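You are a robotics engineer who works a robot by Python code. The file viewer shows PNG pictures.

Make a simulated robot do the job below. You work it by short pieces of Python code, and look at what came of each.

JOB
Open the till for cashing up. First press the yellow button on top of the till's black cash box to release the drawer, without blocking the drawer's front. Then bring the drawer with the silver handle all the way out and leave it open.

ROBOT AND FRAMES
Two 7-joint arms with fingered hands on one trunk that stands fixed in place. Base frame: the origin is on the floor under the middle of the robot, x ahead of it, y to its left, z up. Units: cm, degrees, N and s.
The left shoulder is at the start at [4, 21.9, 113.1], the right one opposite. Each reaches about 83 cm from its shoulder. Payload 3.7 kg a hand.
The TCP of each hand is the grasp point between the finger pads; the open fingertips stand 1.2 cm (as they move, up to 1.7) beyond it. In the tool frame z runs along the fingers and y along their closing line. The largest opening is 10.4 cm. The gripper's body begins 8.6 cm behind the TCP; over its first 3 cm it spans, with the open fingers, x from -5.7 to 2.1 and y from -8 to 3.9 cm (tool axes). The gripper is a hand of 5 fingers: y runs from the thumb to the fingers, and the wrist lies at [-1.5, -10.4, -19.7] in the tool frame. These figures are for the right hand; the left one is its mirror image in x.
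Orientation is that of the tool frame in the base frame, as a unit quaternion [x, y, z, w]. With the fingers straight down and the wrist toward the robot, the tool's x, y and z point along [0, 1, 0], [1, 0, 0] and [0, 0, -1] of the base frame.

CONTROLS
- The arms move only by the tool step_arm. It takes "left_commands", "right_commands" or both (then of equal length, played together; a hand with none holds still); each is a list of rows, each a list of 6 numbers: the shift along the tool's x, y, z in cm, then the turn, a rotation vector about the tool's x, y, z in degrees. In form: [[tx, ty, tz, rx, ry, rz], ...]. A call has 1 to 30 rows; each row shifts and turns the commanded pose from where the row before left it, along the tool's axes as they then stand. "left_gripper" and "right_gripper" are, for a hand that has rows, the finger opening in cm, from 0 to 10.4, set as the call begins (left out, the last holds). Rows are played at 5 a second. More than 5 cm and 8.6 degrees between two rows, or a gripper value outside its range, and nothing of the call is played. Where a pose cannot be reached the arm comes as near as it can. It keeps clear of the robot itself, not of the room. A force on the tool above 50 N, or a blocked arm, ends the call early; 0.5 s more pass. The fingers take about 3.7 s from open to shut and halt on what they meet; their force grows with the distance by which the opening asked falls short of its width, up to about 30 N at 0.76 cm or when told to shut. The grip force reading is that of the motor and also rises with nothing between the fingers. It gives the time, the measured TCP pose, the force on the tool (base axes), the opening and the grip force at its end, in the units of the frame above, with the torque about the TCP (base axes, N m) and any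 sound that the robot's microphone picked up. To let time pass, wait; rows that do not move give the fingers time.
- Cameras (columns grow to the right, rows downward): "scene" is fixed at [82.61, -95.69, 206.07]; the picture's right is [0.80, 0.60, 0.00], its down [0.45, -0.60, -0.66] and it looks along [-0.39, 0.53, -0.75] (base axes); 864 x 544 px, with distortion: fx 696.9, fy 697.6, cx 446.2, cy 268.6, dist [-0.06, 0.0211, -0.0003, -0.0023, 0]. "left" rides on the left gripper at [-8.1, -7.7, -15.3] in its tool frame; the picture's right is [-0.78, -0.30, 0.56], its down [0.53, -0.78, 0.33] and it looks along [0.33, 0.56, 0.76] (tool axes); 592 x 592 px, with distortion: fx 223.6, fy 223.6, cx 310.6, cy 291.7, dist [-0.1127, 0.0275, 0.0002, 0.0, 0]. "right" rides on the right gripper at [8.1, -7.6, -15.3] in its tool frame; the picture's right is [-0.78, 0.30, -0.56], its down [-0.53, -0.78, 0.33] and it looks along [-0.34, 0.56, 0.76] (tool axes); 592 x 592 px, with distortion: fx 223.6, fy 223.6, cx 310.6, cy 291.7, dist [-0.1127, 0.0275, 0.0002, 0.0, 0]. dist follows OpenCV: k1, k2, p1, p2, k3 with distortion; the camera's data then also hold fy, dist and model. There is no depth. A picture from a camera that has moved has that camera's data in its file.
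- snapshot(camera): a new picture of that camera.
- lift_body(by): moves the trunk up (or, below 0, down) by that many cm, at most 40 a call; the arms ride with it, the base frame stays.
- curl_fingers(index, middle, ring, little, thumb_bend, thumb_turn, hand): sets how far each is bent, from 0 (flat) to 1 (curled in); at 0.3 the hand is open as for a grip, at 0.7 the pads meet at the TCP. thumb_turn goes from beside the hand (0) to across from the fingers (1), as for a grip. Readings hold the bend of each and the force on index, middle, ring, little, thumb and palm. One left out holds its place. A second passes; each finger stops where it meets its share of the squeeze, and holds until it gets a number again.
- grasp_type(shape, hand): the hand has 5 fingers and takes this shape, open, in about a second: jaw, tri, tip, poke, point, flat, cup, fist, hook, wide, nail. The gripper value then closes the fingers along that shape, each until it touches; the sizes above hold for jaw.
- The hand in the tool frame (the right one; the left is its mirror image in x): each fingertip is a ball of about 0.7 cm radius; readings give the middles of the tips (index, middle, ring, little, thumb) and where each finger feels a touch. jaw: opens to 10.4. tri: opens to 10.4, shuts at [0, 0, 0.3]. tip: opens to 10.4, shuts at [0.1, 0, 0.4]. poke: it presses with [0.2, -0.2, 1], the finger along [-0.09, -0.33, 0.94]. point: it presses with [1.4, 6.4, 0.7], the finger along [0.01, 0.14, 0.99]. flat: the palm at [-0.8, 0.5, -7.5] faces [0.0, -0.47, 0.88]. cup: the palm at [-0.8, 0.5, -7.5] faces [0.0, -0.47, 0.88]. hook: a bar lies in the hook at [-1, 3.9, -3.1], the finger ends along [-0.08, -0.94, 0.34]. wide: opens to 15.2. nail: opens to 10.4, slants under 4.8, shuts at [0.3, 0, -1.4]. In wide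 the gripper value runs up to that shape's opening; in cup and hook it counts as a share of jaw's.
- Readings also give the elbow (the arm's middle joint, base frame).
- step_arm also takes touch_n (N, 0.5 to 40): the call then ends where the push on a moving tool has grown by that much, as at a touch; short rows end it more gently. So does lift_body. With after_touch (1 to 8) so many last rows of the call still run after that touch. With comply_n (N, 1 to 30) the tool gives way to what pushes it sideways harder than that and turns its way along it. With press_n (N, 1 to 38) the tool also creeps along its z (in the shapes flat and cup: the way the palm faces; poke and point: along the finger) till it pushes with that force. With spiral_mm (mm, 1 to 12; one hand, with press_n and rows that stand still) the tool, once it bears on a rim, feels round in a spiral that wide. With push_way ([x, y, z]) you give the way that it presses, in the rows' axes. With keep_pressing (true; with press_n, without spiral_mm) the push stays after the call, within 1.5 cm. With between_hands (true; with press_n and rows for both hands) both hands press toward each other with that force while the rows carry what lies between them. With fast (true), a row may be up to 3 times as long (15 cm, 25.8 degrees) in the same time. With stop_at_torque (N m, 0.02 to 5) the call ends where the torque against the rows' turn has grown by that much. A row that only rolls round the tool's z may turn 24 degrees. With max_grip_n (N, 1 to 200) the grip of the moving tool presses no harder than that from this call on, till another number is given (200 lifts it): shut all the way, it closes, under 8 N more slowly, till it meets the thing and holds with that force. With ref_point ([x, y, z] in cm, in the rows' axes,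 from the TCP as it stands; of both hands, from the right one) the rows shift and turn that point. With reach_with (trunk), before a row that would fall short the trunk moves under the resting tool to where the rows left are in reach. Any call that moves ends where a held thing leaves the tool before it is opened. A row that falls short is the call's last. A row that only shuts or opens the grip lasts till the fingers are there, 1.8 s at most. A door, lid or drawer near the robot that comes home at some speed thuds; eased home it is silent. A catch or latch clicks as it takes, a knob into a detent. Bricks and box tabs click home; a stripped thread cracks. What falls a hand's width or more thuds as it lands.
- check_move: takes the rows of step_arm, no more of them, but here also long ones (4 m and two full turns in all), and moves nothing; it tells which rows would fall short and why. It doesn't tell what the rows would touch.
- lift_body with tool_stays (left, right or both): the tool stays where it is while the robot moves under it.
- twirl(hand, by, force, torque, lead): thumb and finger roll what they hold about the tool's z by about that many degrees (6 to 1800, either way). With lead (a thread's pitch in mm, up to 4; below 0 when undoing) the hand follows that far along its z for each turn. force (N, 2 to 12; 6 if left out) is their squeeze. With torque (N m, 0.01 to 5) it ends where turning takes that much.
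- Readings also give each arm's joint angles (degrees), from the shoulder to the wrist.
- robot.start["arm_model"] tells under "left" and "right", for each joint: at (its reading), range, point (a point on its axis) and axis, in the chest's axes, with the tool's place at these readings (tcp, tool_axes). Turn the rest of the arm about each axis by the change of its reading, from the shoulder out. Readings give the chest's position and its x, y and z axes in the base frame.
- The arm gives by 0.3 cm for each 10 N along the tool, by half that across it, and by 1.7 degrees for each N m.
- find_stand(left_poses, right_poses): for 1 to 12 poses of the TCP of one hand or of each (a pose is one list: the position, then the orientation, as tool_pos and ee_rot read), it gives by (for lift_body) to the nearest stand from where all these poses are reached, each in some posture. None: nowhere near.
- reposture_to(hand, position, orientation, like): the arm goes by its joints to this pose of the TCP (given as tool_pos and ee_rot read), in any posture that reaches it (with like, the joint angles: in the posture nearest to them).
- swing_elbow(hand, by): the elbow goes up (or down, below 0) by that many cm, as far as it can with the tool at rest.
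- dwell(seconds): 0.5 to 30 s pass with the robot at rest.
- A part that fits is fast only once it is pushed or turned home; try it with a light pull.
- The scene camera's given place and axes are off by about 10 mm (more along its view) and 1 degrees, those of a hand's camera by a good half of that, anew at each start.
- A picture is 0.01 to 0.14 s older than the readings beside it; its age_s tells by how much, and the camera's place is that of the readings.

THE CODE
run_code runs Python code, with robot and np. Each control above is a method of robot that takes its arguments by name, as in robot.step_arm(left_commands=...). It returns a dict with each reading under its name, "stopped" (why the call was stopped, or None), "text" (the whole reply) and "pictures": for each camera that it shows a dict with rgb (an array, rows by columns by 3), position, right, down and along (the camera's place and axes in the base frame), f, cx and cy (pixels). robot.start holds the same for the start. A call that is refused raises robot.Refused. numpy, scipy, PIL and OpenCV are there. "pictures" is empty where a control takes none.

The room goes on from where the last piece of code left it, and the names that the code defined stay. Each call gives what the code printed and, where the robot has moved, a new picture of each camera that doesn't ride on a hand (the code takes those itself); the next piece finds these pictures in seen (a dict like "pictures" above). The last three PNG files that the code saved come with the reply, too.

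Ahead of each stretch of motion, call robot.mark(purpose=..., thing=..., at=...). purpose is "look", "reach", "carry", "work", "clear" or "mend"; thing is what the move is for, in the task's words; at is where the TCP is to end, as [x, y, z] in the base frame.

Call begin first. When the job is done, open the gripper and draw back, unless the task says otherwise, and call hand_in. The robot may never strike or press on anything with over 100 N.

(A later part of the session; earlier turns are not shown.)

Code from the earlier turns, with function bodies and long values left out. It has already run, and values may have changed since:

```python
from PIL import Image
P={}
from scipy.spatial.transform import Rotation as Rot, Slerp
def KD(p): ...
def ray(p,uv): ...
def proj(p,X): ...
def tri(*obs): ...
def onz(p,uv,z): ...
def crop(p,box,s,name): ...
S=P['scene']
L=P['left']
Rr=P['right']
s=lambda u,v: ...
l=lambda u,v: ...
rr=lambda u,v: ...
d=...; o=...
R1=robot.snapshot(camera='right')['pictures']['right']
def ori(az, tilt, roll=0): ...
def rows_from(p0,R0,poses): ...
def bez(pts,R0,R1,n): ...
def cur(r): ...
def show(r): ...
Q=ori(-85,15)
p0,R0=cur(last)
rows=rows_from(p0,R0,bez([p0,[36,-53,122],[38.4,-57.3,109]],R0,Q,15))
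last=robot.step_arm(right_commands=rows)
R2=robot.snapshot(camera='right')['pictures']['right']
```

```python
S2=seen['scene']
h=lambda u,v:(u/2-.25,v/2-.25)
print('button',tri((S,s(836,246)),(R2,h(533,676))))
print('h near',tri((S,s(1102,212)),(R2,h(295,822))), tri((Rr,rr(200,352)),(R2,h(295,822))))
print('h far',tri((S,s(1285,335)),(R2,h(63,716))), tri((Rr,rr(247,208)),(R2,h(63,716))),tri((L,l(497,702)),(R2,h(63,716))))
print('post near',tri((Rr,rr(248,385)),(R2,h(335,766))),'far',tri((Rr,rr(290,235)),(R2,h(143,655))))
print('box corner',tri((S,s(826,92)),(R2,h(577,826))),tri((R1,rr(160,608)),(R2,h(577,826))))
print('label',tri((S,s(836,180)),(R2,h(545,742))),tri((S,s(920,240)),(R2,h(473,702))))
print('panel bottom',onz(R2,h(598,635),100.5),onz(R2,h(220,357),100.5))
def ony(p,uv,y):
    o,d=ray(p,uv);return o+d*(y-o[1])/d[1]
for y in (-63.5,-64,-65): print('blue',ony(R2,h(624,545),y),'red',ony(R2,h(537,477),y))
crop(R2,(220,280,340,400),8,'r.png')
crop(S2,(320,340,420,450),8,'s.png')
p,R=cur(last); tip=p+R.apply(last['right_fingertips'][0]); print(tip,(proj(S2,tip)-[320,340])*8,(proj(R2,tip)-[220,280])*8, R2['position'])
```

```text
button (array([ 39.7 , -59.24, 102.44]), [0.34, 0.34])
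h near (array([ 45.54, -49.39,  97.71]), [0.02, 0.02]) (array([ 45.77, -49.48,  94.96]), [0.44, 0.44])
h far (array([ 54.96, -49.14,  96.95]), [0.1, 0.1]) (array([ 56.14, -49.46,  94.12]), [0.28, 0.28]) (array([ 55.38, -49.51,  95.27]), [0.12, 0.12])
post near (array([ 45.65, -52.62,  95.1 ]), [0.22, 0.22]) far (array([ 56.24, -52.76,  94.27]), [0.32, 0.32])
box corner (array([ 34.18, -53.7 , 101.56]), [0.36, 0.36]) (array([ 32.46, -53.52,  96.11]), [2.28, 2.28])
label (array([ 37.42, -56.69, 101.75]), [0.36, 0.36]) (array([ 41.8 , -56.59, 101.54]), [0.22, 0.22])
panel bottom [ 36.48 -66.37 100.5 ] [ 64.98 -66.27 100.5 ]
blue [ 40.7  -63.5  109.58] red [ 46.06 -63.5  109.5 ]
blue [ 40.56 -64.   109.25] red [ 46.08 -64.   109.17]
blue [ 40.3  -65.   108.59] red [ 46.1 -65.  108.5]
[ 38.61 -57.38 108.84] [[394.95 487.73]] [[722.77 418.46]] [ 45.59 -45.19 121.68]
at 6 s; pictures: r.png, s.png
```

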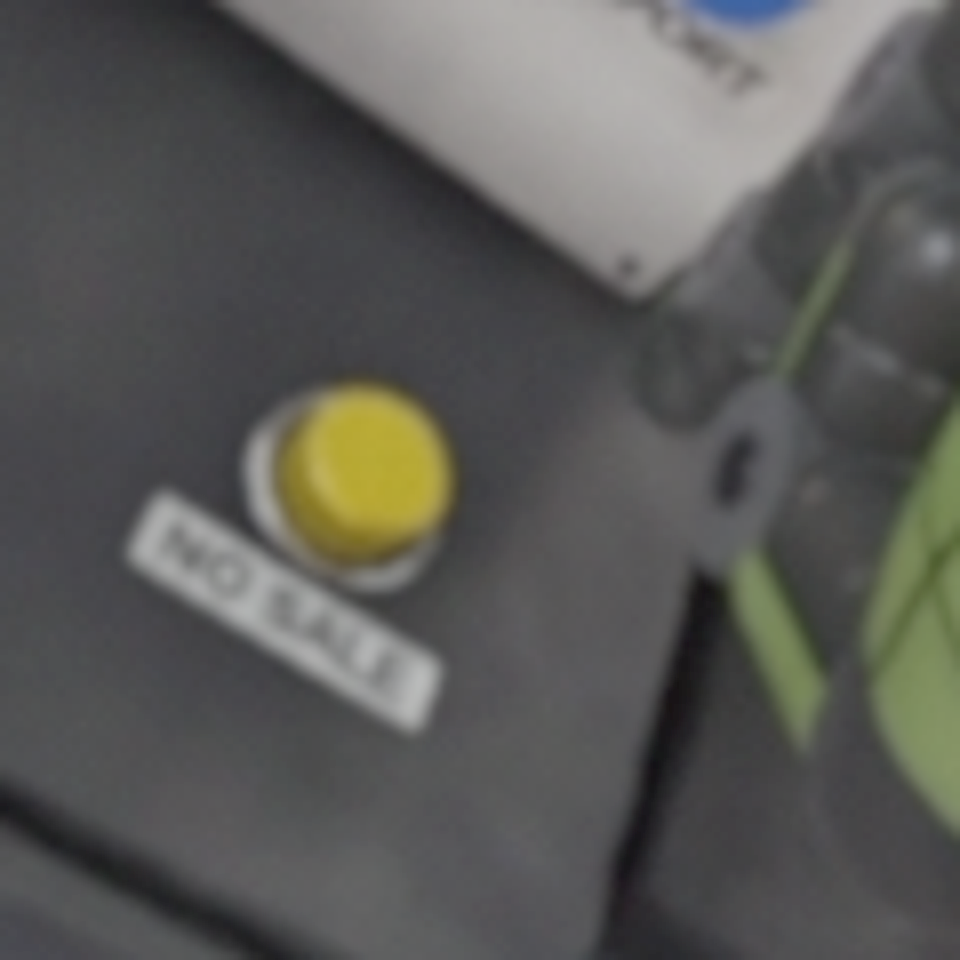

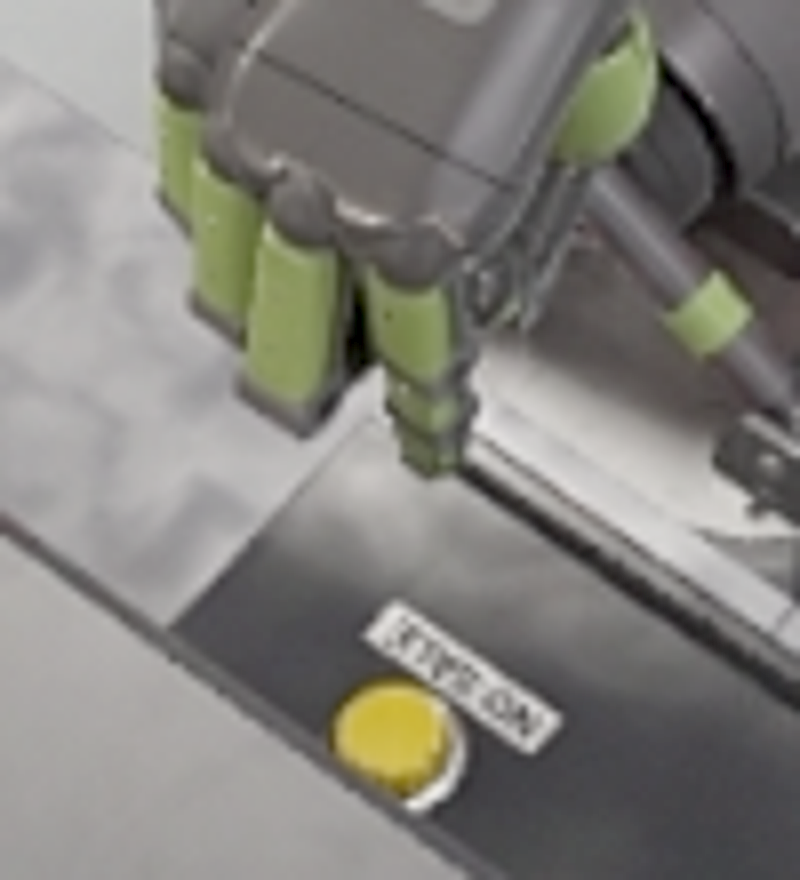

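```python
from PIL import ImageDraw
def mark_crop(p,box,sc,pts):
    im=Image.fromarray(p['rgb']).crop(box); im=im.resize((im.width*sc,im.height*sc),Image.BICUBIC)
    im=Image.fromarray(((np.array(im)/255.)**0.65*255).astype(np.uint8)); d=ImageDraw.Draw(im)
    if len(pts):
      for uv in proj(p,pts):
        u,v=(uv-box[:2]+0.5)*sc; d.ellipse([u-3,v-3,u+3,v+3],fill='red'); print(round(u),round(v),end=' | ')
    print(); return im
st=robot.start
def tips(r,hd): return np.array(r[hd+'_tool_pos'])+Rot.from_quat(r[hd+'_ee_rot']).apply(np.array(r[hd+'_fingertips']))
mark_crop(Rr,(250,240,390,440),6,tips(st,'right')).save('r.png')
mark_crop(L,(240,240,380,440),6,tips(st,'left')).save('l.png')
a=mark_crop(S,(370,150,460,240),8,tips(st,'right'));b=mark_crop(S,(515,40,605,130),8,tips(st,'left'))
Image.fromarray(np.hstack([np.array(a),np.array(b)])).save('s.png')
```

```text
435 236 | 513 289 | 600 335 | 739 356 | 219 998 | 
356 238 | 278 289 | 187 337 | 48 360 | 580 1001 | 
482 516 | 432 565 | 380 606 | 321 572 | 19 294 | 
506 646 | 551 615 | 593 561 | 626 454 | 69 441 |
at 6 s; pictures: r.png, l.png, s.png
```

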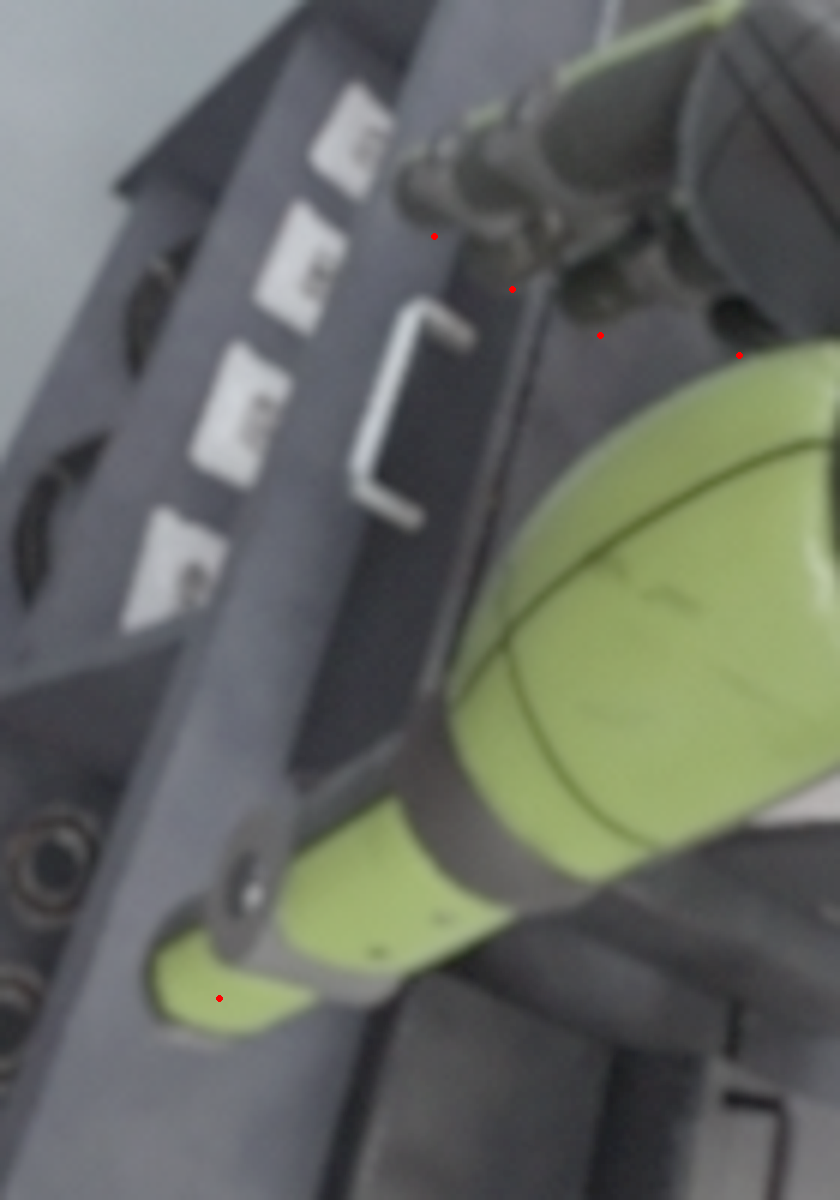

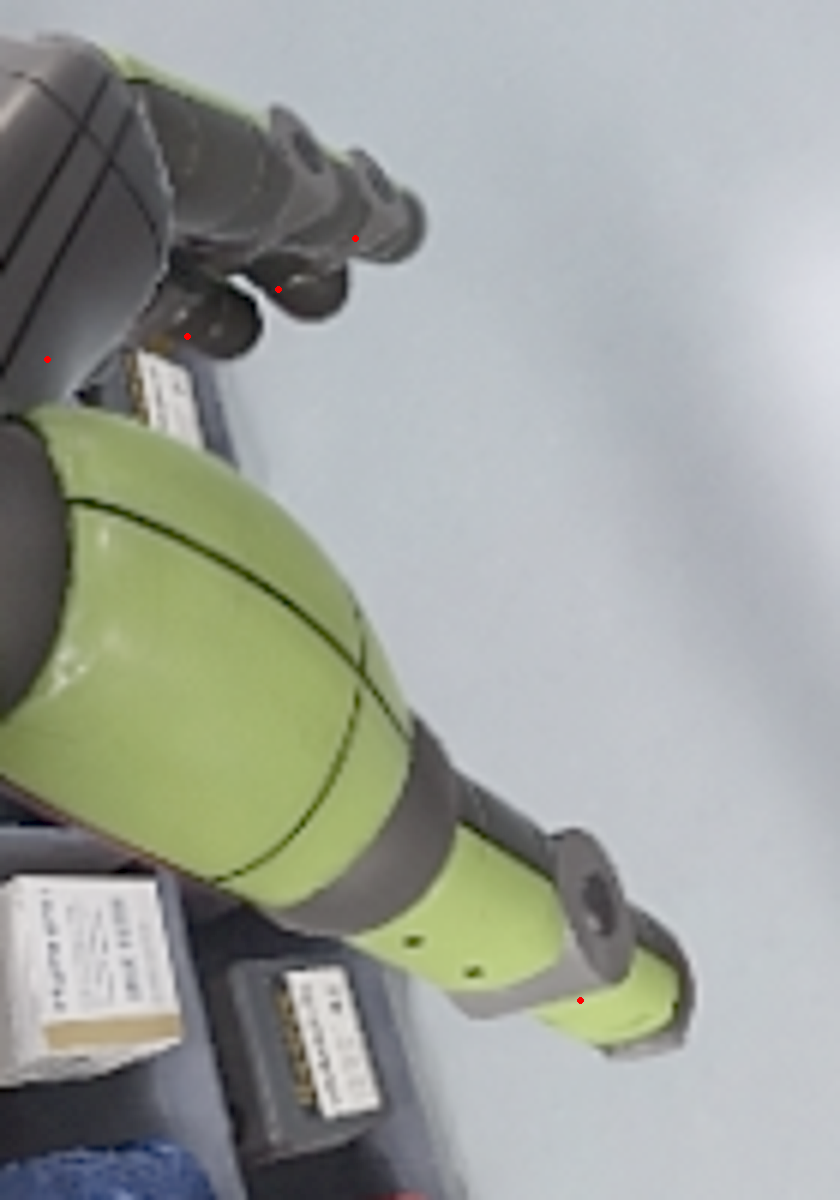

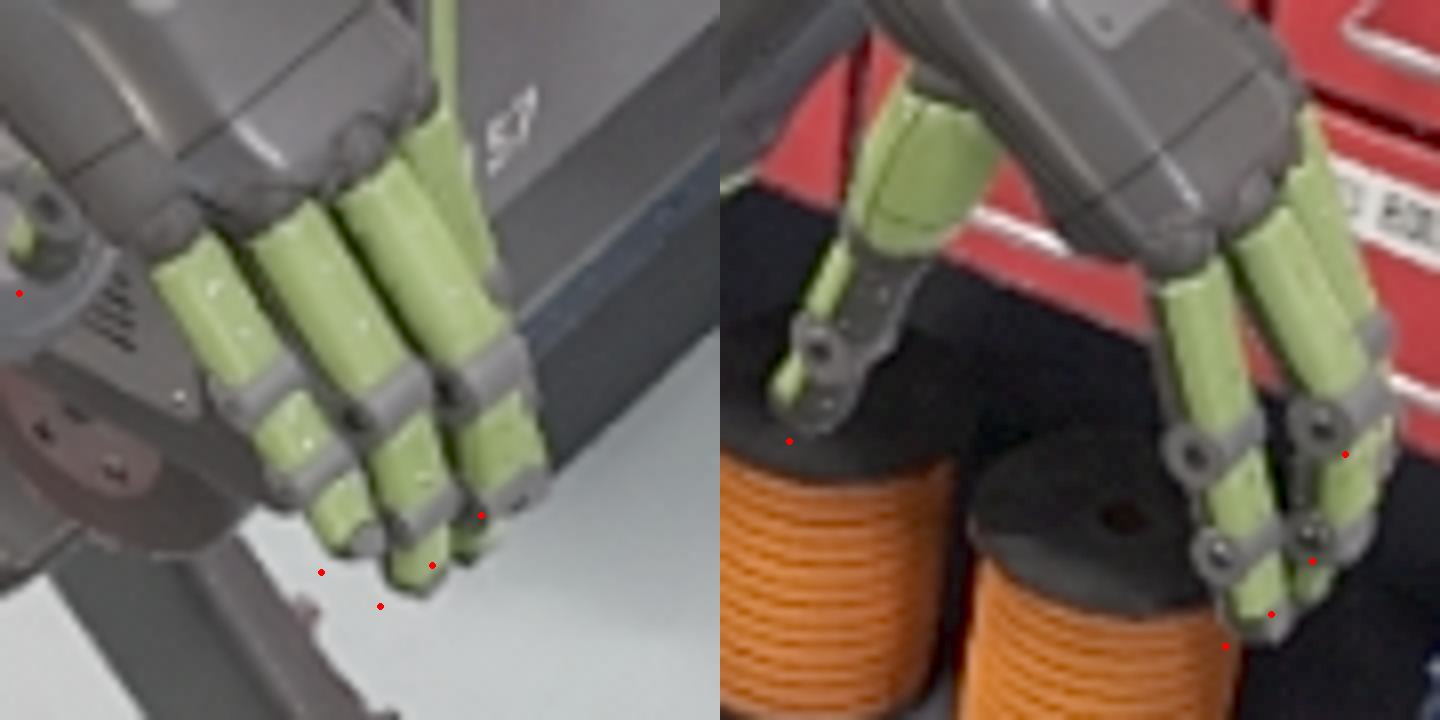

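```python
from scipy.optimize import least_squares
def corr(p,e):
    M=np.array([p['right'],p['down'],p['along']]).T
    M2=M@Rot.from_rotvec(np.radians(e[3:])).as_matrix()
    q=dict(p); q['position']=p['position']+M@e[:3]; q['right'],q['down'],q['along']=M2.T; return q
c=lambda o,sc:(lambda u,v:(o[0]+u/sc-.5,o[1]+v/sc-.5))
cr=c((250,240),6);cl=c((240,240),6);ca=c((370,150),8);cb=c((515,40),8);c2=c((220,280),8);cs2=c((320,340),8)
tr=tips(st,'right');tl=tips(st,'left');t2=tips(last,'right')
known=[(1,Rr,tr[0],cr(430,195)),(1,Rr,tr[1],cr(505,250)),(1,Rr,tr[2],cr(595,295)),(1,Rr,tr[3],cr(742,322)),(1,Rr,tr[4],cr(205,975)),(1,R2,t2[0],c2(690,375)),
(2,L,tl[0],cl(388,228)),(2,L,tl[1],cl(312,284)),(2,L,tl[2],cl(222,324)),(2,L,tl[4],cl(635,995)),
(0,S,tr[1],ca(468,532)),(0,S,tr[2],ca(414,568)),(0,S,tr[3],ca(352,532)),(0,S,tr[4],ca(48,255)),(0,S,tl[0],cb(535,612)),(0,S,tl[1],cb(582,578)),(0,S,tl[4],cb(97,405)),(0,S2,t2[0],cs2(432,450))]
pts={'btn':[(0,S2,cs2(390,728)),(1,R2,c2(378,460))],
'hn':[(0,S,s(1102,212)),(1,Rr,cr(361,478)),(1,R2,h(295,822))],
'hf':[(0,S,s(1285,335)),(1,Rr,cr(418,306)),(1,R2,h(63,716)),(2,L,l(497,702))],
'pn':[(1,Rr,cr(418,522)),(1,R2,h(335,766))],
'pf':[(1,Rr,cr(470,342)),(1,R2,h(143,655)),(2,L,l(612,632))],
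'l1':[(0,S2,cs2(393,600)),(1,R2,c2(420,735))],
'l2':[(0,S2,cs2(563,717)),(1,R2,c2(123,552))],
'l3':[(0,S2,cs2(537,755)),(1,R2,c2(162,487))],
'l4':[(0,S2,cs2(362,635)),(1,R2,c2(445,667))],
'bf':[(0,S,s(1470,537)),(2,L,l(368,380))],
'bn':[(0,S,s(826,92)),(1,R2,h(577,826))],
'pc':[(0,S,s(498,93)),(1,Rr,rr(188,975))],
'ph':[(0,S,s(255,210)),(1,Rr,rr(527,1052))],
'pb':[(0,S,s(82,405)),(1,Rr,rr(590,1108))],
'ok':[(0,S,(198.5,320.5)),(1,R2,h(880,933))],
}
names=list(pts)
x0=np.concatenate([np.zeros(18)]+[tri(*[(p,uv) for _,p,uv in pts[n]])[0] for n in names])
def res(x):
    E=x[:18].reshape(3,6);r=[E[0]/[1,1,1.5,1,1,1],E[1]/.55,E[2]/.55]
    for i,p,X,uv in known: r.append((proj(corr(p,E[i]),X)[0]-uv)/1.2)
    for j,n in enumerate(names):
        for i,p,uv in pts[n]: r.append((proj(corr(p,E[i]),x[18+3*j:21+3*j])[0]-uv)/0.8)
    return np.concatenate(r)
sol=least_squares(res,x0,loss='soft_l1',diff_step=None,x_scale=1.0)
E=sol.x[:18].reshape(3,6);print(E, np.abs(sol.fun).max(),sol.fun.std())
X={n:sol.x[18+3*j:21+3*j] for j,n in enumerate(names)}
for n in X: print(n,X[n])
R2c=corr(R2,E[1]); zt=X['l1'][2]
print('panel',onz(R2c,h(598,635),zt),onz(R2c,h(220,357),zt))
for y in (-63,-64,-65): print('blue',ony(R2c,h(624,545),y))
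print('front bottom',ony(R2c,h(492,867),X['pn'][1]))
```

```text
[[-0.05 -0.19 -0.67 -0.52 -0.26 -0.19]
 [ 0.18  0.41  0.49 -0.56 -0.02 -0.05]
 [-0.7   0.1   0.09 -0.08  0.39  0.4 ]] 2.023411775659933 0.4672004166006029
btn [ 39.07 -59.94 100.95]
hn [ 44.98 -49.68  95.24]
hf [ 54.88 -49.47  94.93]
pn [ 44.93 -52.65  95.18]
pf [ 54.91 -52.64  95.17]
l1 [ 36.62 -57.27  99.89]
l2 [ 41.41 -57.21 100.03]
l3 [ 41.44 -58.26 100.09]
l4 [ 36.66 -58.32  99.96]
bf [ 66.84 -53.9   99.28]
bn [ 33.21 -54.19  99.7 ]
pc [ 17.82 -60.88  92.75]
ph [ 19.05 -73.87 101.88]
pb [ 17.71 -83.6   98.03]
ok [ -6.99 -60.11  94.42]
panel [ 35.78 -66.39  99.89] [ 64.31 -66.37  99.89]
blue [ 40.21 -63.   109.42]
blue [ 39.93 -64.   108.75]
blue [ 39.66 -65.   108.08]
front bottom [ 33.81 -52.65  91.8 ]
at 6 s; pictures: none, as the robot has not moved
```

```python
Q=ori(-88,19)
ft=np.array(last['right_fingertips'][0])
goal=np.array([39.07,-59.8,103.2])-Q.apply(ft)
robot.mark(purpose="reach",thing="yellow button on the till's cash box",at=[float(v) for v in goal])
p0,R0=cur(last)
rows=rows_from(p0,R0,bez([p0,goal+[0,0,2.2],goal],R0,Q,6))
last=robot.step_arm(right_commands=rows); show(last)
R3=robot.snapshot(camera='right')['pictures']['right'];S3=robot.snapshot(camera='scene')['pictures']['scene']
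t3=tips(last,'right');print(t3[0])
mark_crop(corr(R3,E[1]),(220,220,400,400),6,np.array([t3[0],X['btn'],[t3[0][0],t3[0][1],X['btn'][2]],X['l1'],X['l2']])).save('r.png')
mark_crop(corr(S3,E[0]),(320,360,420,470),8,np.array([t3[0],X['btn']])).save('s.png')
```

```text
stopped None
t 7.1
right_tool_pos [38.85, -59.53, 103.52]
right_ee_rot [0.987, 0.015, 0.001, 0.161]
right_wrist_force [0.5, 0.7, 0.2]
right_torque [0.04, 0.01, 0.0]
right_finger_gap 0.02
right_grasp_force 0.0
right_finger forces [0.1, 0.0, 0.0, 0.0, 0.0, 0.0]
right_fingertips [[0.25, 0.05, 0.29], [-0.93, -0.39, -4.64], [-2.48, -0.71, -5.54], [-3.73, -0.88, -6.2], [0.66, -0.31, -4.15]]
right_joint angles [-13.0, 120.9, 0.8, 107.1, -116.8, 89.7, -65.2]
right_elbow [9.47, -48.95, 128.52]
chest position [0.13, -0.16, 113.05]
>> right joints allow a turn about the tool's z of: [300.0, -80.0]
[ 39.1  -59.66 103.26]
511 637 | 420 698 | 414 711 | 478 955 | 197 800 | 
395 509 | 394 571 |
at 7 s; pictures: scene, r.png, s.png
```

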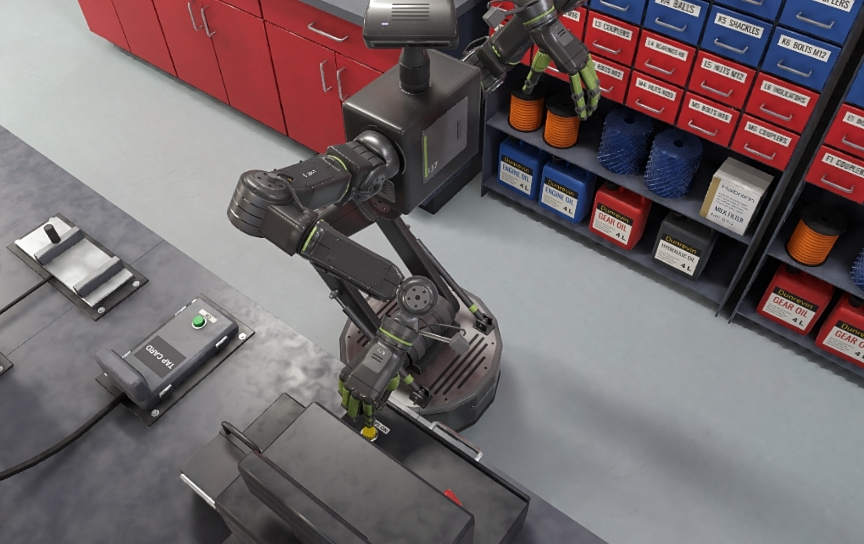

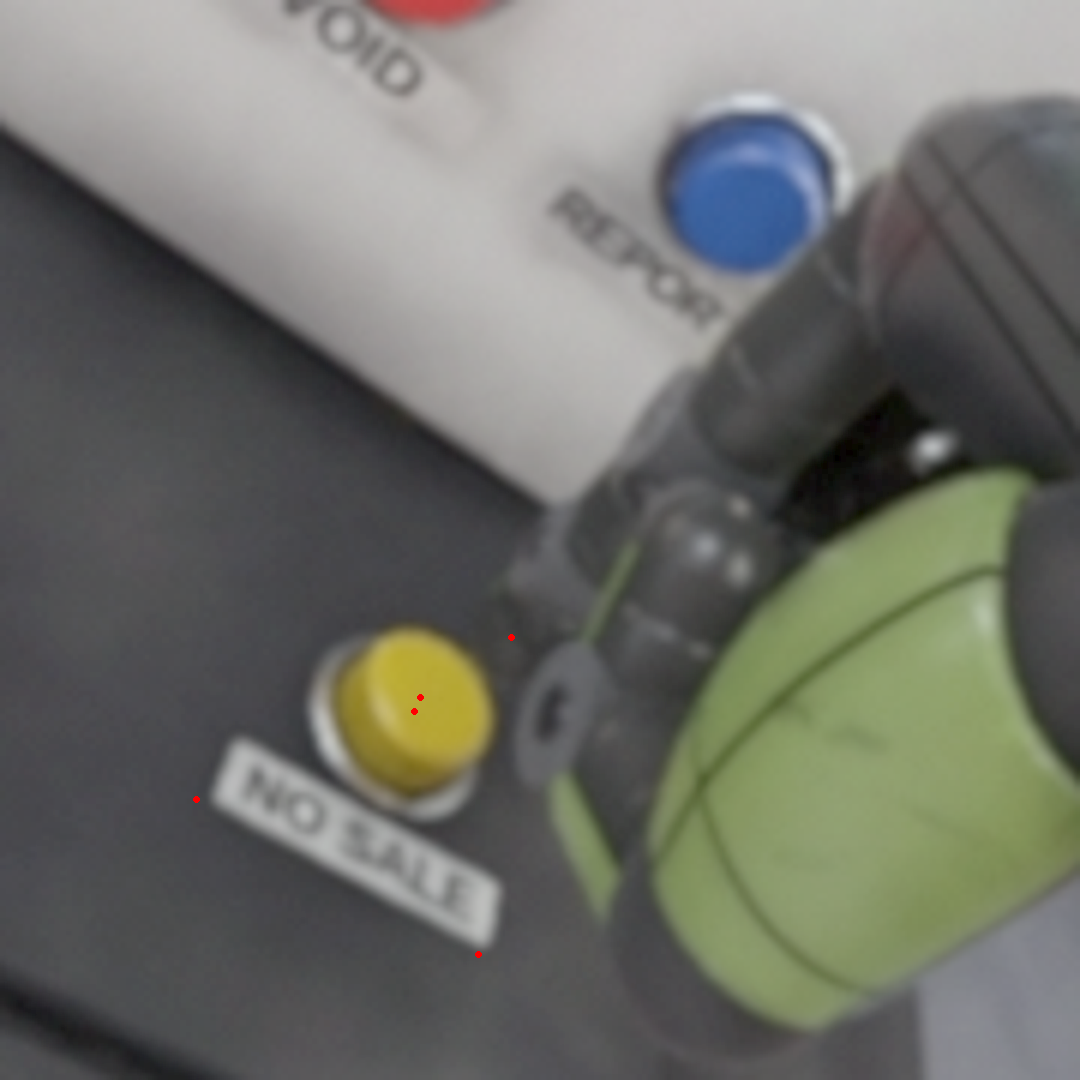

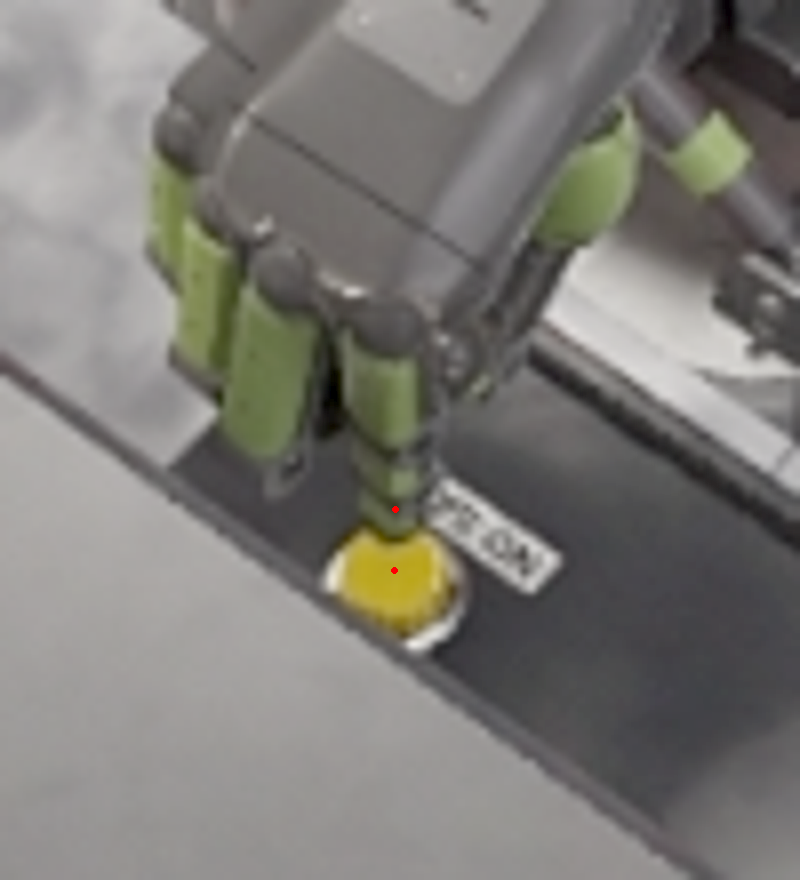

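```python
p0,R0=cur(last)
robot.mark(purpose="work",thing="yellow button on the till's cash box",at=[38.85,-59.7,101.4])
dz=np.cumsum([.45,.45,.35,.25]+[.2]*8)
poses=[(p0+[0,-0.15*min(1,d/1.2),-d],R0) for d in dz]
last=robot.step_arm(right_commands=rows_from(p0,R0,poses),touch_n=8); show(last)
R4=robot.snapshot(camera='right')['pictures']['right']
crop(R4,(0,0,592,592),2,'r.png'); print(tips(last,'right')[0])
```

```text
stopped stopped in row 10 (right hand): the force on the tool changed by as much as was asked; the commanded pose now lies on the row's line, as far along as the tool got
t 9.7
right_tool_pos [38.92, -59.78, 101.55]
right_ee_rot [0.987, 0.015, 0.004, 0.163]
right_wrist_force [0.6, 0.1, 2.7]
right_torque [-0.03, -0.02, -0.02]
right_finger_gap 0.02
right_grasp_force 0.1
right_finger forces [2.3, 0.1, 0.0, 0.1, 0.0, 0.0]
right_fingertips [[0.15, 0.22, 0.35], [-0.93, -0.39, -4.64], [-2.48, -0.71, -5.54], [-3.73, -0.88, -6.2], [0.66, -0.31, -4.15]]
right_joint angles [-15.9, 119.2, 1.3, 107.3, -119.4, 89.1, -62.9]
right_elbow [10.3, -49.52, 127.62]
chest position [0.09, -0.13, 113.07]
>> right joints allow a turn about the tool's z of: [300.0, -80.0]
>> heard: click
>> stopped in row 10 (right hand): the force on the tool changed by as much as was asked; the commanded pose now lies on the row's line, as far along as the tool got
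[ 39.08 -60.1  101.29]
at 10 s; pictures: scene, r.png
```

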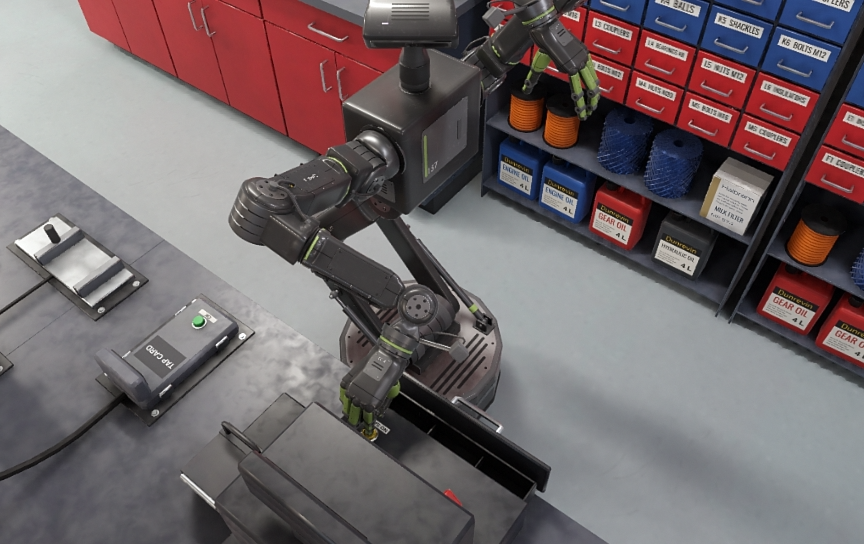

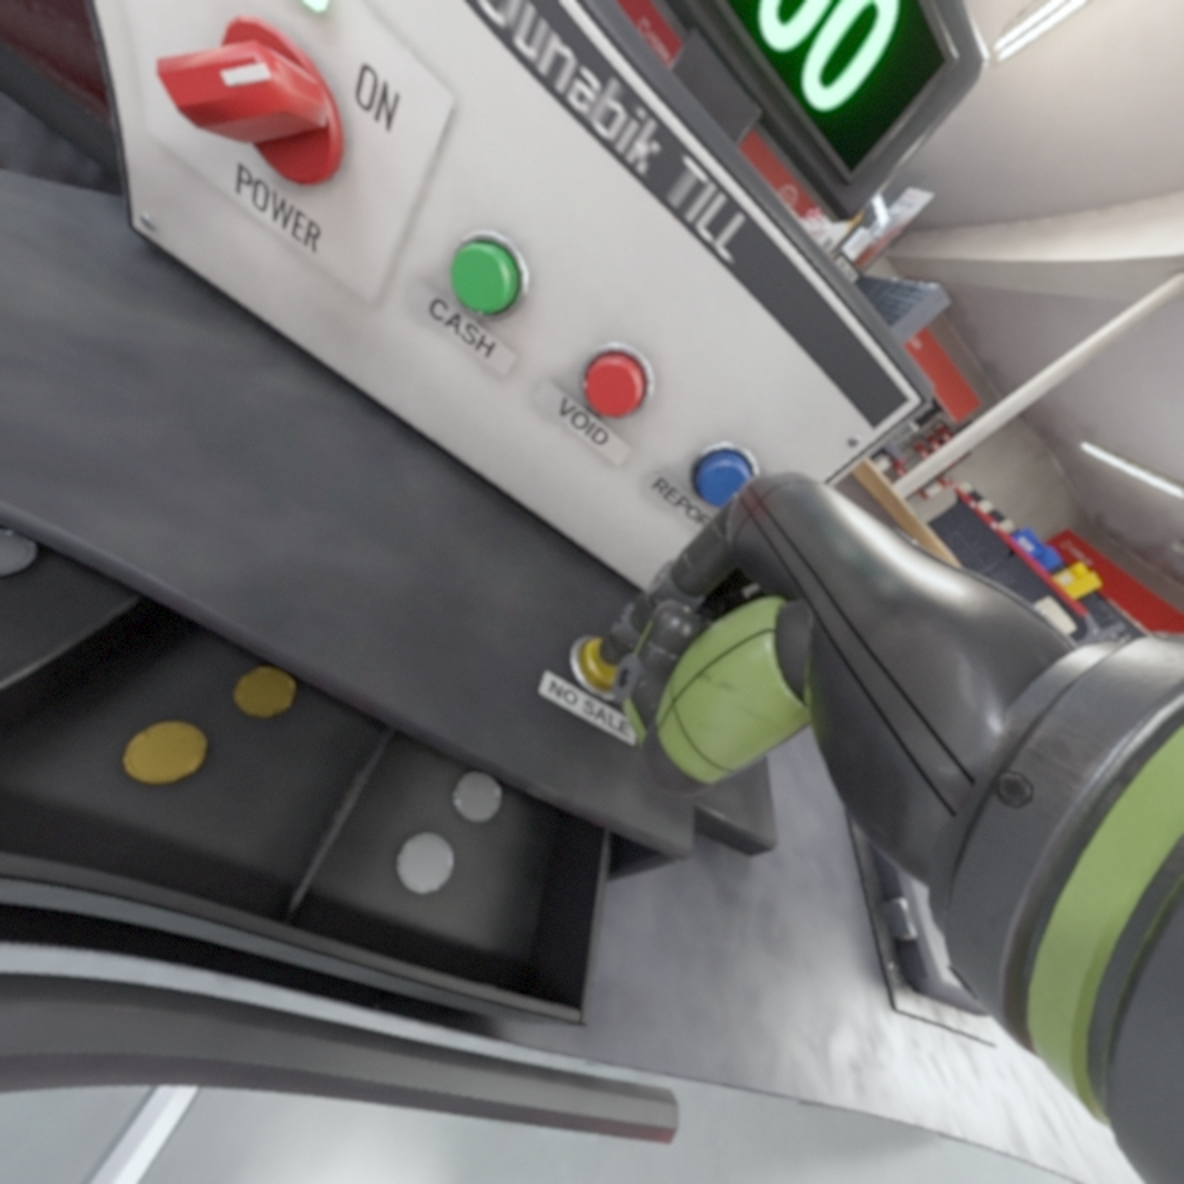

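```python
S4=robot.snapshot(camera='scene')['pictures']['scene'];S4c=corr(S4,E[0])
print(onz(S4c,(456,398),95.15),onz(S4c,(502,428),95.15))
mark_crop(S4c,(370,350,570,510),6,np.array([X['hn']+[0,7.5,0],X['hf']+[0,7.5,0]])).save('s.png')
p0,R0=cur(last)
for tilt in (20,35,50,65):
    G=ori(-90,tilt)
    poses=[(p0+[1,3,6],R0),([51,-36,106],G),([51,-42,95.2],G),([51,-35,95.2],G),([51,-28,95.2],G),([51,-20,95.2],G),([51,-14,101],G)]
    print(tilt,robot.check_move(right_commands=rows_from(p0,R0,poses))['text'])
```

```text
[ 44.97 -43.38  95.15] [ 55.09 -43.33  95.15]
543 262 | 815 437 | 
20 right hand would fall short: row 4, 5, 6, 7 (row 4: joint 1, 2 at its end (1 is at the shoulder); short by 2.2 cm and 0.0 degrees; another posture of the arm reaches the last pose; with reach_with the robot looks for a place from which the rows are in reach)
right fingertips at the last pose, as now bent (base frame): [[51.2, -14.3, 100.5], [50.2, -12.1, 105.0], [48.6, -11.5, 105.6], [47.4, -11.1, 106.2], [51.7, -12.4, 104.4]]
35 right hand would fall short: row 2, 3, 4, 5, 6, 7 (row 2: joint 2, 6 at its end (1 is at the shoulder); short by 4.7 cm and 4.0 degrees; another posture of the arm reaches the last pose; with reach_with the robot looks for a place from which the rows are in reach)
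right fingertips at the last pose, as now bent (base frame): [[51.2, -14.4, 100.6], [50.2, -11.1, 104.4], [48.6, -10.3, 104.8], [47.4, -9.7, 105.3], [51.7, -11.5, 103.9]]
50 right hand would fall short: row 2, 3, 4, 5, 6, 7 (row 2: joint 2, 6 at its end (1 is at the shoulder); short by 8.2 cm and 11.0 degrees; no clear posture reaches the last pose from here; it does with the tool turned by [15.0, 0.0, 0.0] degrees about the base axes; with reach_with the robot looks for a place from which the rows are in reach)
right fingertips at the last pose, as now bent (base frame): [[51.2, -14.4, 100.6], [50.2, -10.3, 103.5], [48.6, -9.4, 103.7], [47.4, -8.7, 104.0], [51.7, -10.7, 103.1]]
65 right hand would fall short: row 2, 3, 4, 5, 6, 7 (row 2: joint 2, 6 at its end (1 is at the shoulder); short by 10.6 cm and 20.0 degrees; the last pose is in reach with the trunk moved by -25.0 cm; with reach_with the robot looks for a place from which the rows are in reach)
right fingertips at the last pose, as now bent (base frame): [[51.2, -14.4, 100.7], [50.2, -9.7, 102.4], [48.6, -8.8, 102.4], [47.4, -8.0, 102.5], [51.7, -10.2, 102.1]]
at 10 s; pictures: scene, s.png
```

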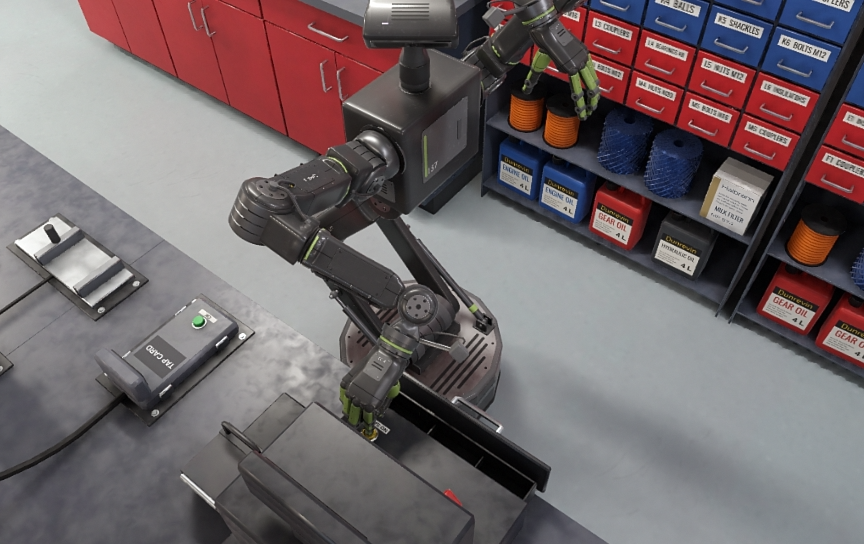

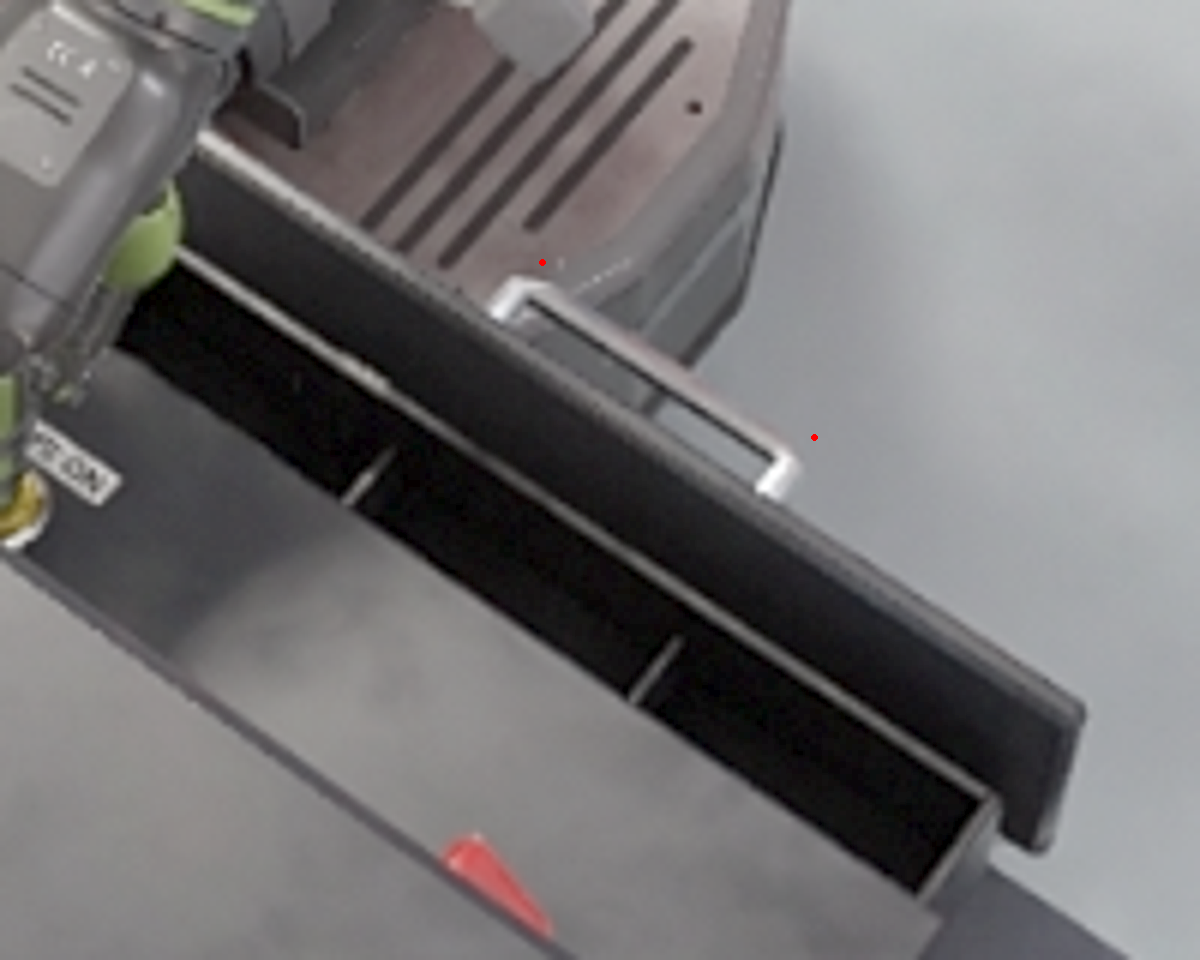

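```python
am=robot.start['arm_model']['right']
AX=np.array(am['axis']);AX/=np.linalg.norm(AX,axis=1)[:,None];PT=np.array(am['point']);Q0=np.array(am['at']);RG=np.array(am['range'])
def rm(a,t):
    K=np.array([[0,-a[2],a[1]],[a[2],0,-a[0]],[-a[1],a[0],0]]);return np.eye(3)+np.sin(t)*K+(1-np.cos(t))*K@K
def fk(q,chest=np.array([0.05,-0.3,113.0])):
    R=np.eye(3);t=np.array(chest,float);J=[]
    for i in range(7):
        J.append(R@PT[i]+t);Ri=rm(AX[i],np.radians(q[i]-Q0[i]));t=t+R@(PT[i]-Ri@PT[i]);R=R@Ri
    return R@np.array(am['tcp'])+t,R@np.array(am['tool_axes']).T,np.array(J)
qn=np.array(last['right_joint angles']);print(fk(qn)[0],fk(qn)[2][[3,5]])
def ik(p,R,q0,dz=0):
    M=R.as_matrix();ch=np.array([0.05,-0.3,113.0+dz])
    def f(q):
        a,b,_=fk(q,ch);return np.concatenate([a-p,20*(b-M).ravel(),0.002*(q-q0)])
    so=least_squares(f,np.clip(q0,RG[:,0]+3.1,RG[:,1]-3.1),bounds=(RG[:,0]+3,RG[:,1]-3),max_nfev=60)
    return so.x,np.linalg.norm(so.fun[:12]),fk(so.x,ch)[2]
rng=np.random.default_rng(0)
for tilt,roll in [(25,0),(25,20),(35,25)]:
  for y in (-43.4,-25):
    G=ori(-90,tilt,roll);print(tilt,roll,y,'wrist off',G.apply([-1.5,-10.4,-19.7]))
    for k in range(14):
        q,e,J=ik(np.array([51.5,y,95.2]),G,rng.uniform(RG[:,0],RG[:,1]))
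        if e<.1: print('   ',q.round(),J[3].round())
p0,R0=cur(last)
for tilt,roll in [(10,0),(10,20),(15,30),(20,30),(20,40),(25,45)]:
    G=ori(-90,tilt,roll)
    poses=[(p0+[1,3,6],R0),([51,-40,104],G)]+[([52,y,95.2],G) for y in (-43,-38,-34,-31,-28,-25,-22)]
    print(tilt,roll,robot.check_move(right_commands=rows_from(p0,R0,poses))['text'].split('\n')[0])
```

```text
[ 39.   -59.68 101.81] [[ 10.23 -49.66 127.52]
 [ 36.92 -43.43 117.04]]
25 0 -43.4 wrist off [-1.5  17.75 13.46]
    [  42.   10.   -5.   89.  123.  112. -125.] [ 26. -28.  91.]
    [ 106.   43. -122.   89. -123.  112.  -50.] [ 28. -42. 119.]
    [  49.  -20.   31.   89.   89.   80. -134.] [ 28. -12.  95.]
    [ 106.   43. -122.   89. -123.  112.  -50.] [ 28. -42. 119.]
    [ 106.   43. -122.   89.   57. -112.  130.] [ 28. -42. 119.]
25 0 -25 wrist off [-1.5  17.75 13.46]
    [ 117.    5. -144.   83.   97. -102.  148.] [ 33. -24. 126.]
    [ 111.   12. -132.   83.  -94.  112.  -32.] [ 34. -27. 123.]
25 20 -43.4 wrist off [-8.15 17.03 11.92]
    [ -63.  134.   41.  106.   50. -100.  152.] [ 25. -44. 122.]
    [ 37. -18.  25. 106. -71. -73.  48.] [ 24. -13.  90.]
    [  95.   55. -107.  106.   34. -112.  138.] [ 24. -47. 114.]
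    [  95.   55. -107.  106.   34. -112.  138.] [ 24. -47. 114.]
    [  33.   27.  -15.  106.  -34. -112.   77.] [ 21. -36.  90.]
    [-55. 144.  26. 106.  59. -89. 160.] [ 26. -40. 127.]
    [  95.   55. -108.  106.   34. -112.  138.] [ 24. -47. 114.]
    [ -54.  144.   26.  106. -121.   89.  -20.] [ 26. -40. 127.]
    [  32.   -5.   13.  106.  118.   86. -126.] [ 23. -19.  87.]
    [  32.   -4.   12.  106.  118.   87. -126.] [ 23. -20.  87.]
    [ 120.   43. -144.  106. -127.   97.  -25.] [ 26. -43. 124.]
25 20 -25 wrist off [-8.15 17.03 11.92]
    [ 116.   14. -136.  100.   76. -105.  169.] [ 33. -28. 125.]
    [ 116.   14. -136.  100.   76. -105.  169.] [ 33. -28. 125.]
    [  31.  -20.   -9.  100.   99.   99. -113.] [ 21. -11.  89.]
    [ 110.   19. -128.  100. -110.  112.  -13.] [ 33. -31. 123.]
    [ 110.   19. -128.  100.   70. -112.  167.] [ 33. -31. 123.]
    [ 31. -20.  -9. 100. -81. -99.  66.] [ 21. -11.  89.]
    [ 121.    8. -144.  100.  -97.   97.   -9.] [ 32. -25. 128.]
    [  31.  -20.   -9.  100.   99.   99. -113.] [ 21. -11.  89.]
    [  34.   -8.  -19.  100.  -70. -112.   70.] [ 23. -17.  88.]
    [ 116.   14. -136.  100.   76. -105.  169.] [ 33. -28. 125.]
35 25 -43.4 wrist off [-9.69 18.4   8.14]
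    [  30.   34.  -25.  108.  -36. -109.   86.] [ 19. -39.  91.]
    [ 30. -20.  23. 108. -75. -60.  54.] [ 21. -12.  88.]
    [ 33.  38. -30. 108. 148. 112. -90.] [ 19. -41.  92.]
    [  30.  -20.   23.  108.  104.   60. -126.] [ 21. -12.  88.]
    [  30.  -20.   23.  108.  105.   60. -126.] [ 21. -12.  88.]
    [ 24.   8.  -1. 108. -58. -89.  67.] [ 19. -27.  85.]
    [  27.   27.  -18.  108.  137.  105. -100.] [ 19. -36.  89.]
    [ 26. -10.  14. 108. -70. -70.  58.] [ 20. -17.  86.]
    [ 28.  30. -20. 108. 139. 106. -98.] [ 19. -37.  90.]
    [ 25.  -5.   9. 108. -67. -76.  60.] [ 19. -20.  85.]
    [  33.   38.  -30.  108.  -32. -112.   90.] [ 20. -41.  92.]
    [ 24.  -0.   6. 108. -64. -81.  63.] [ 19. -22.  85.]
    [ 30. -20.  23. 108. -75. -60.  54.] [ 21. -12.  88.]
35 25 -25 wrist off [-9.69 18.4   8.14]
    [  28.   -7.  -23.  101.  -77. -105.   73.] [ 21. -18.  86.]
    [  31.   -1.  -29.  101.  110.  112. -104.] [ 22. -21.  87.]
    [  31.   -1.  -29.  101.  110.  112. -104.] [ 22. -21.  87.]
    [  28.   -7.  -23.  101.  -76. -105.   73.] [ 21. -18.  86.]
    [ 112.   10. -138.  101. -110.  112.   -7.] [ 34. -26. 123.]
    [ 116.    6. -144.  101. -104.  106.   -5.] [ 33. -24. 125.]
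    [ 112.   10. -138.  101. -110.  112.   -7.] [ 34. -26. 123.]
    [ 116.    6. -144.  101. -104.  106.   -5.] [ 33. -24. 125.]
    [ 24. -20. -12. 101. -88. -90.  71.] [ 18. -11.  87.]
    [  24.  -20.  -12.  101.   92.   90. -109.] [ 18. -11.  87.]
10 0 right hand would fall short: row 6, 7, 8, 9 (row 6: joint 1, 2 at its end (1 is at the shoulder); short by 2.9 cm and 0.0 degrees; another posture of the arm reaches the last pose; with reach_with the robot looks for a place from which the rows are in reach)
10 20 right hand would fall short: row 7, 8, 9 (row 7: joint 1, 2 at its end (1 is at the shoulder); short by 0.7 cm and 0.0 degrees; another posture of the arm reaches the last pose; with reach_with the robot looks for a place from which the rows are in reach)
15 30 right hand would fall short: row 7, 8, 9 (row 7: joint 1, 2 at its end (1 is at the shoulder); short by 1.6 cm and 0.0 degrees; another posture of the arm reaches the last pose; with reach_with the robot looks for a place from which the rows are in reach)
20 30 right hand would fall short: row 6, 7, 8, 9 (row 6: joint 1, 2 at its end (1 is at the shoulder); short by 0.6 cm and 0.0 degrees; another posture of the arm reaches the last pose; with reach_with the robot looks for a place from which the rows are in reach)
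20 40 right hand would fall short: row 7, 8, 9 (row 7: joint 1, 2 at its end (1 is at the shoulder); short by 3.1 cm and 0.0 degrees; another posture of the arm reaches the last pose; with reach_with the robot looks for a place from which the rows are in reach)
25 45 right hand would fall short: row 6, 7, 8, 9 (row 6: joint 1, 2 at its end (1 is at the shoulder); short by 2.1 cm and 0.0 degrees; another posture of the arm reaches the last pose; with reach_with the robot looks for a place from which the rows are in reach)
at 10 s; pictures: scene
```

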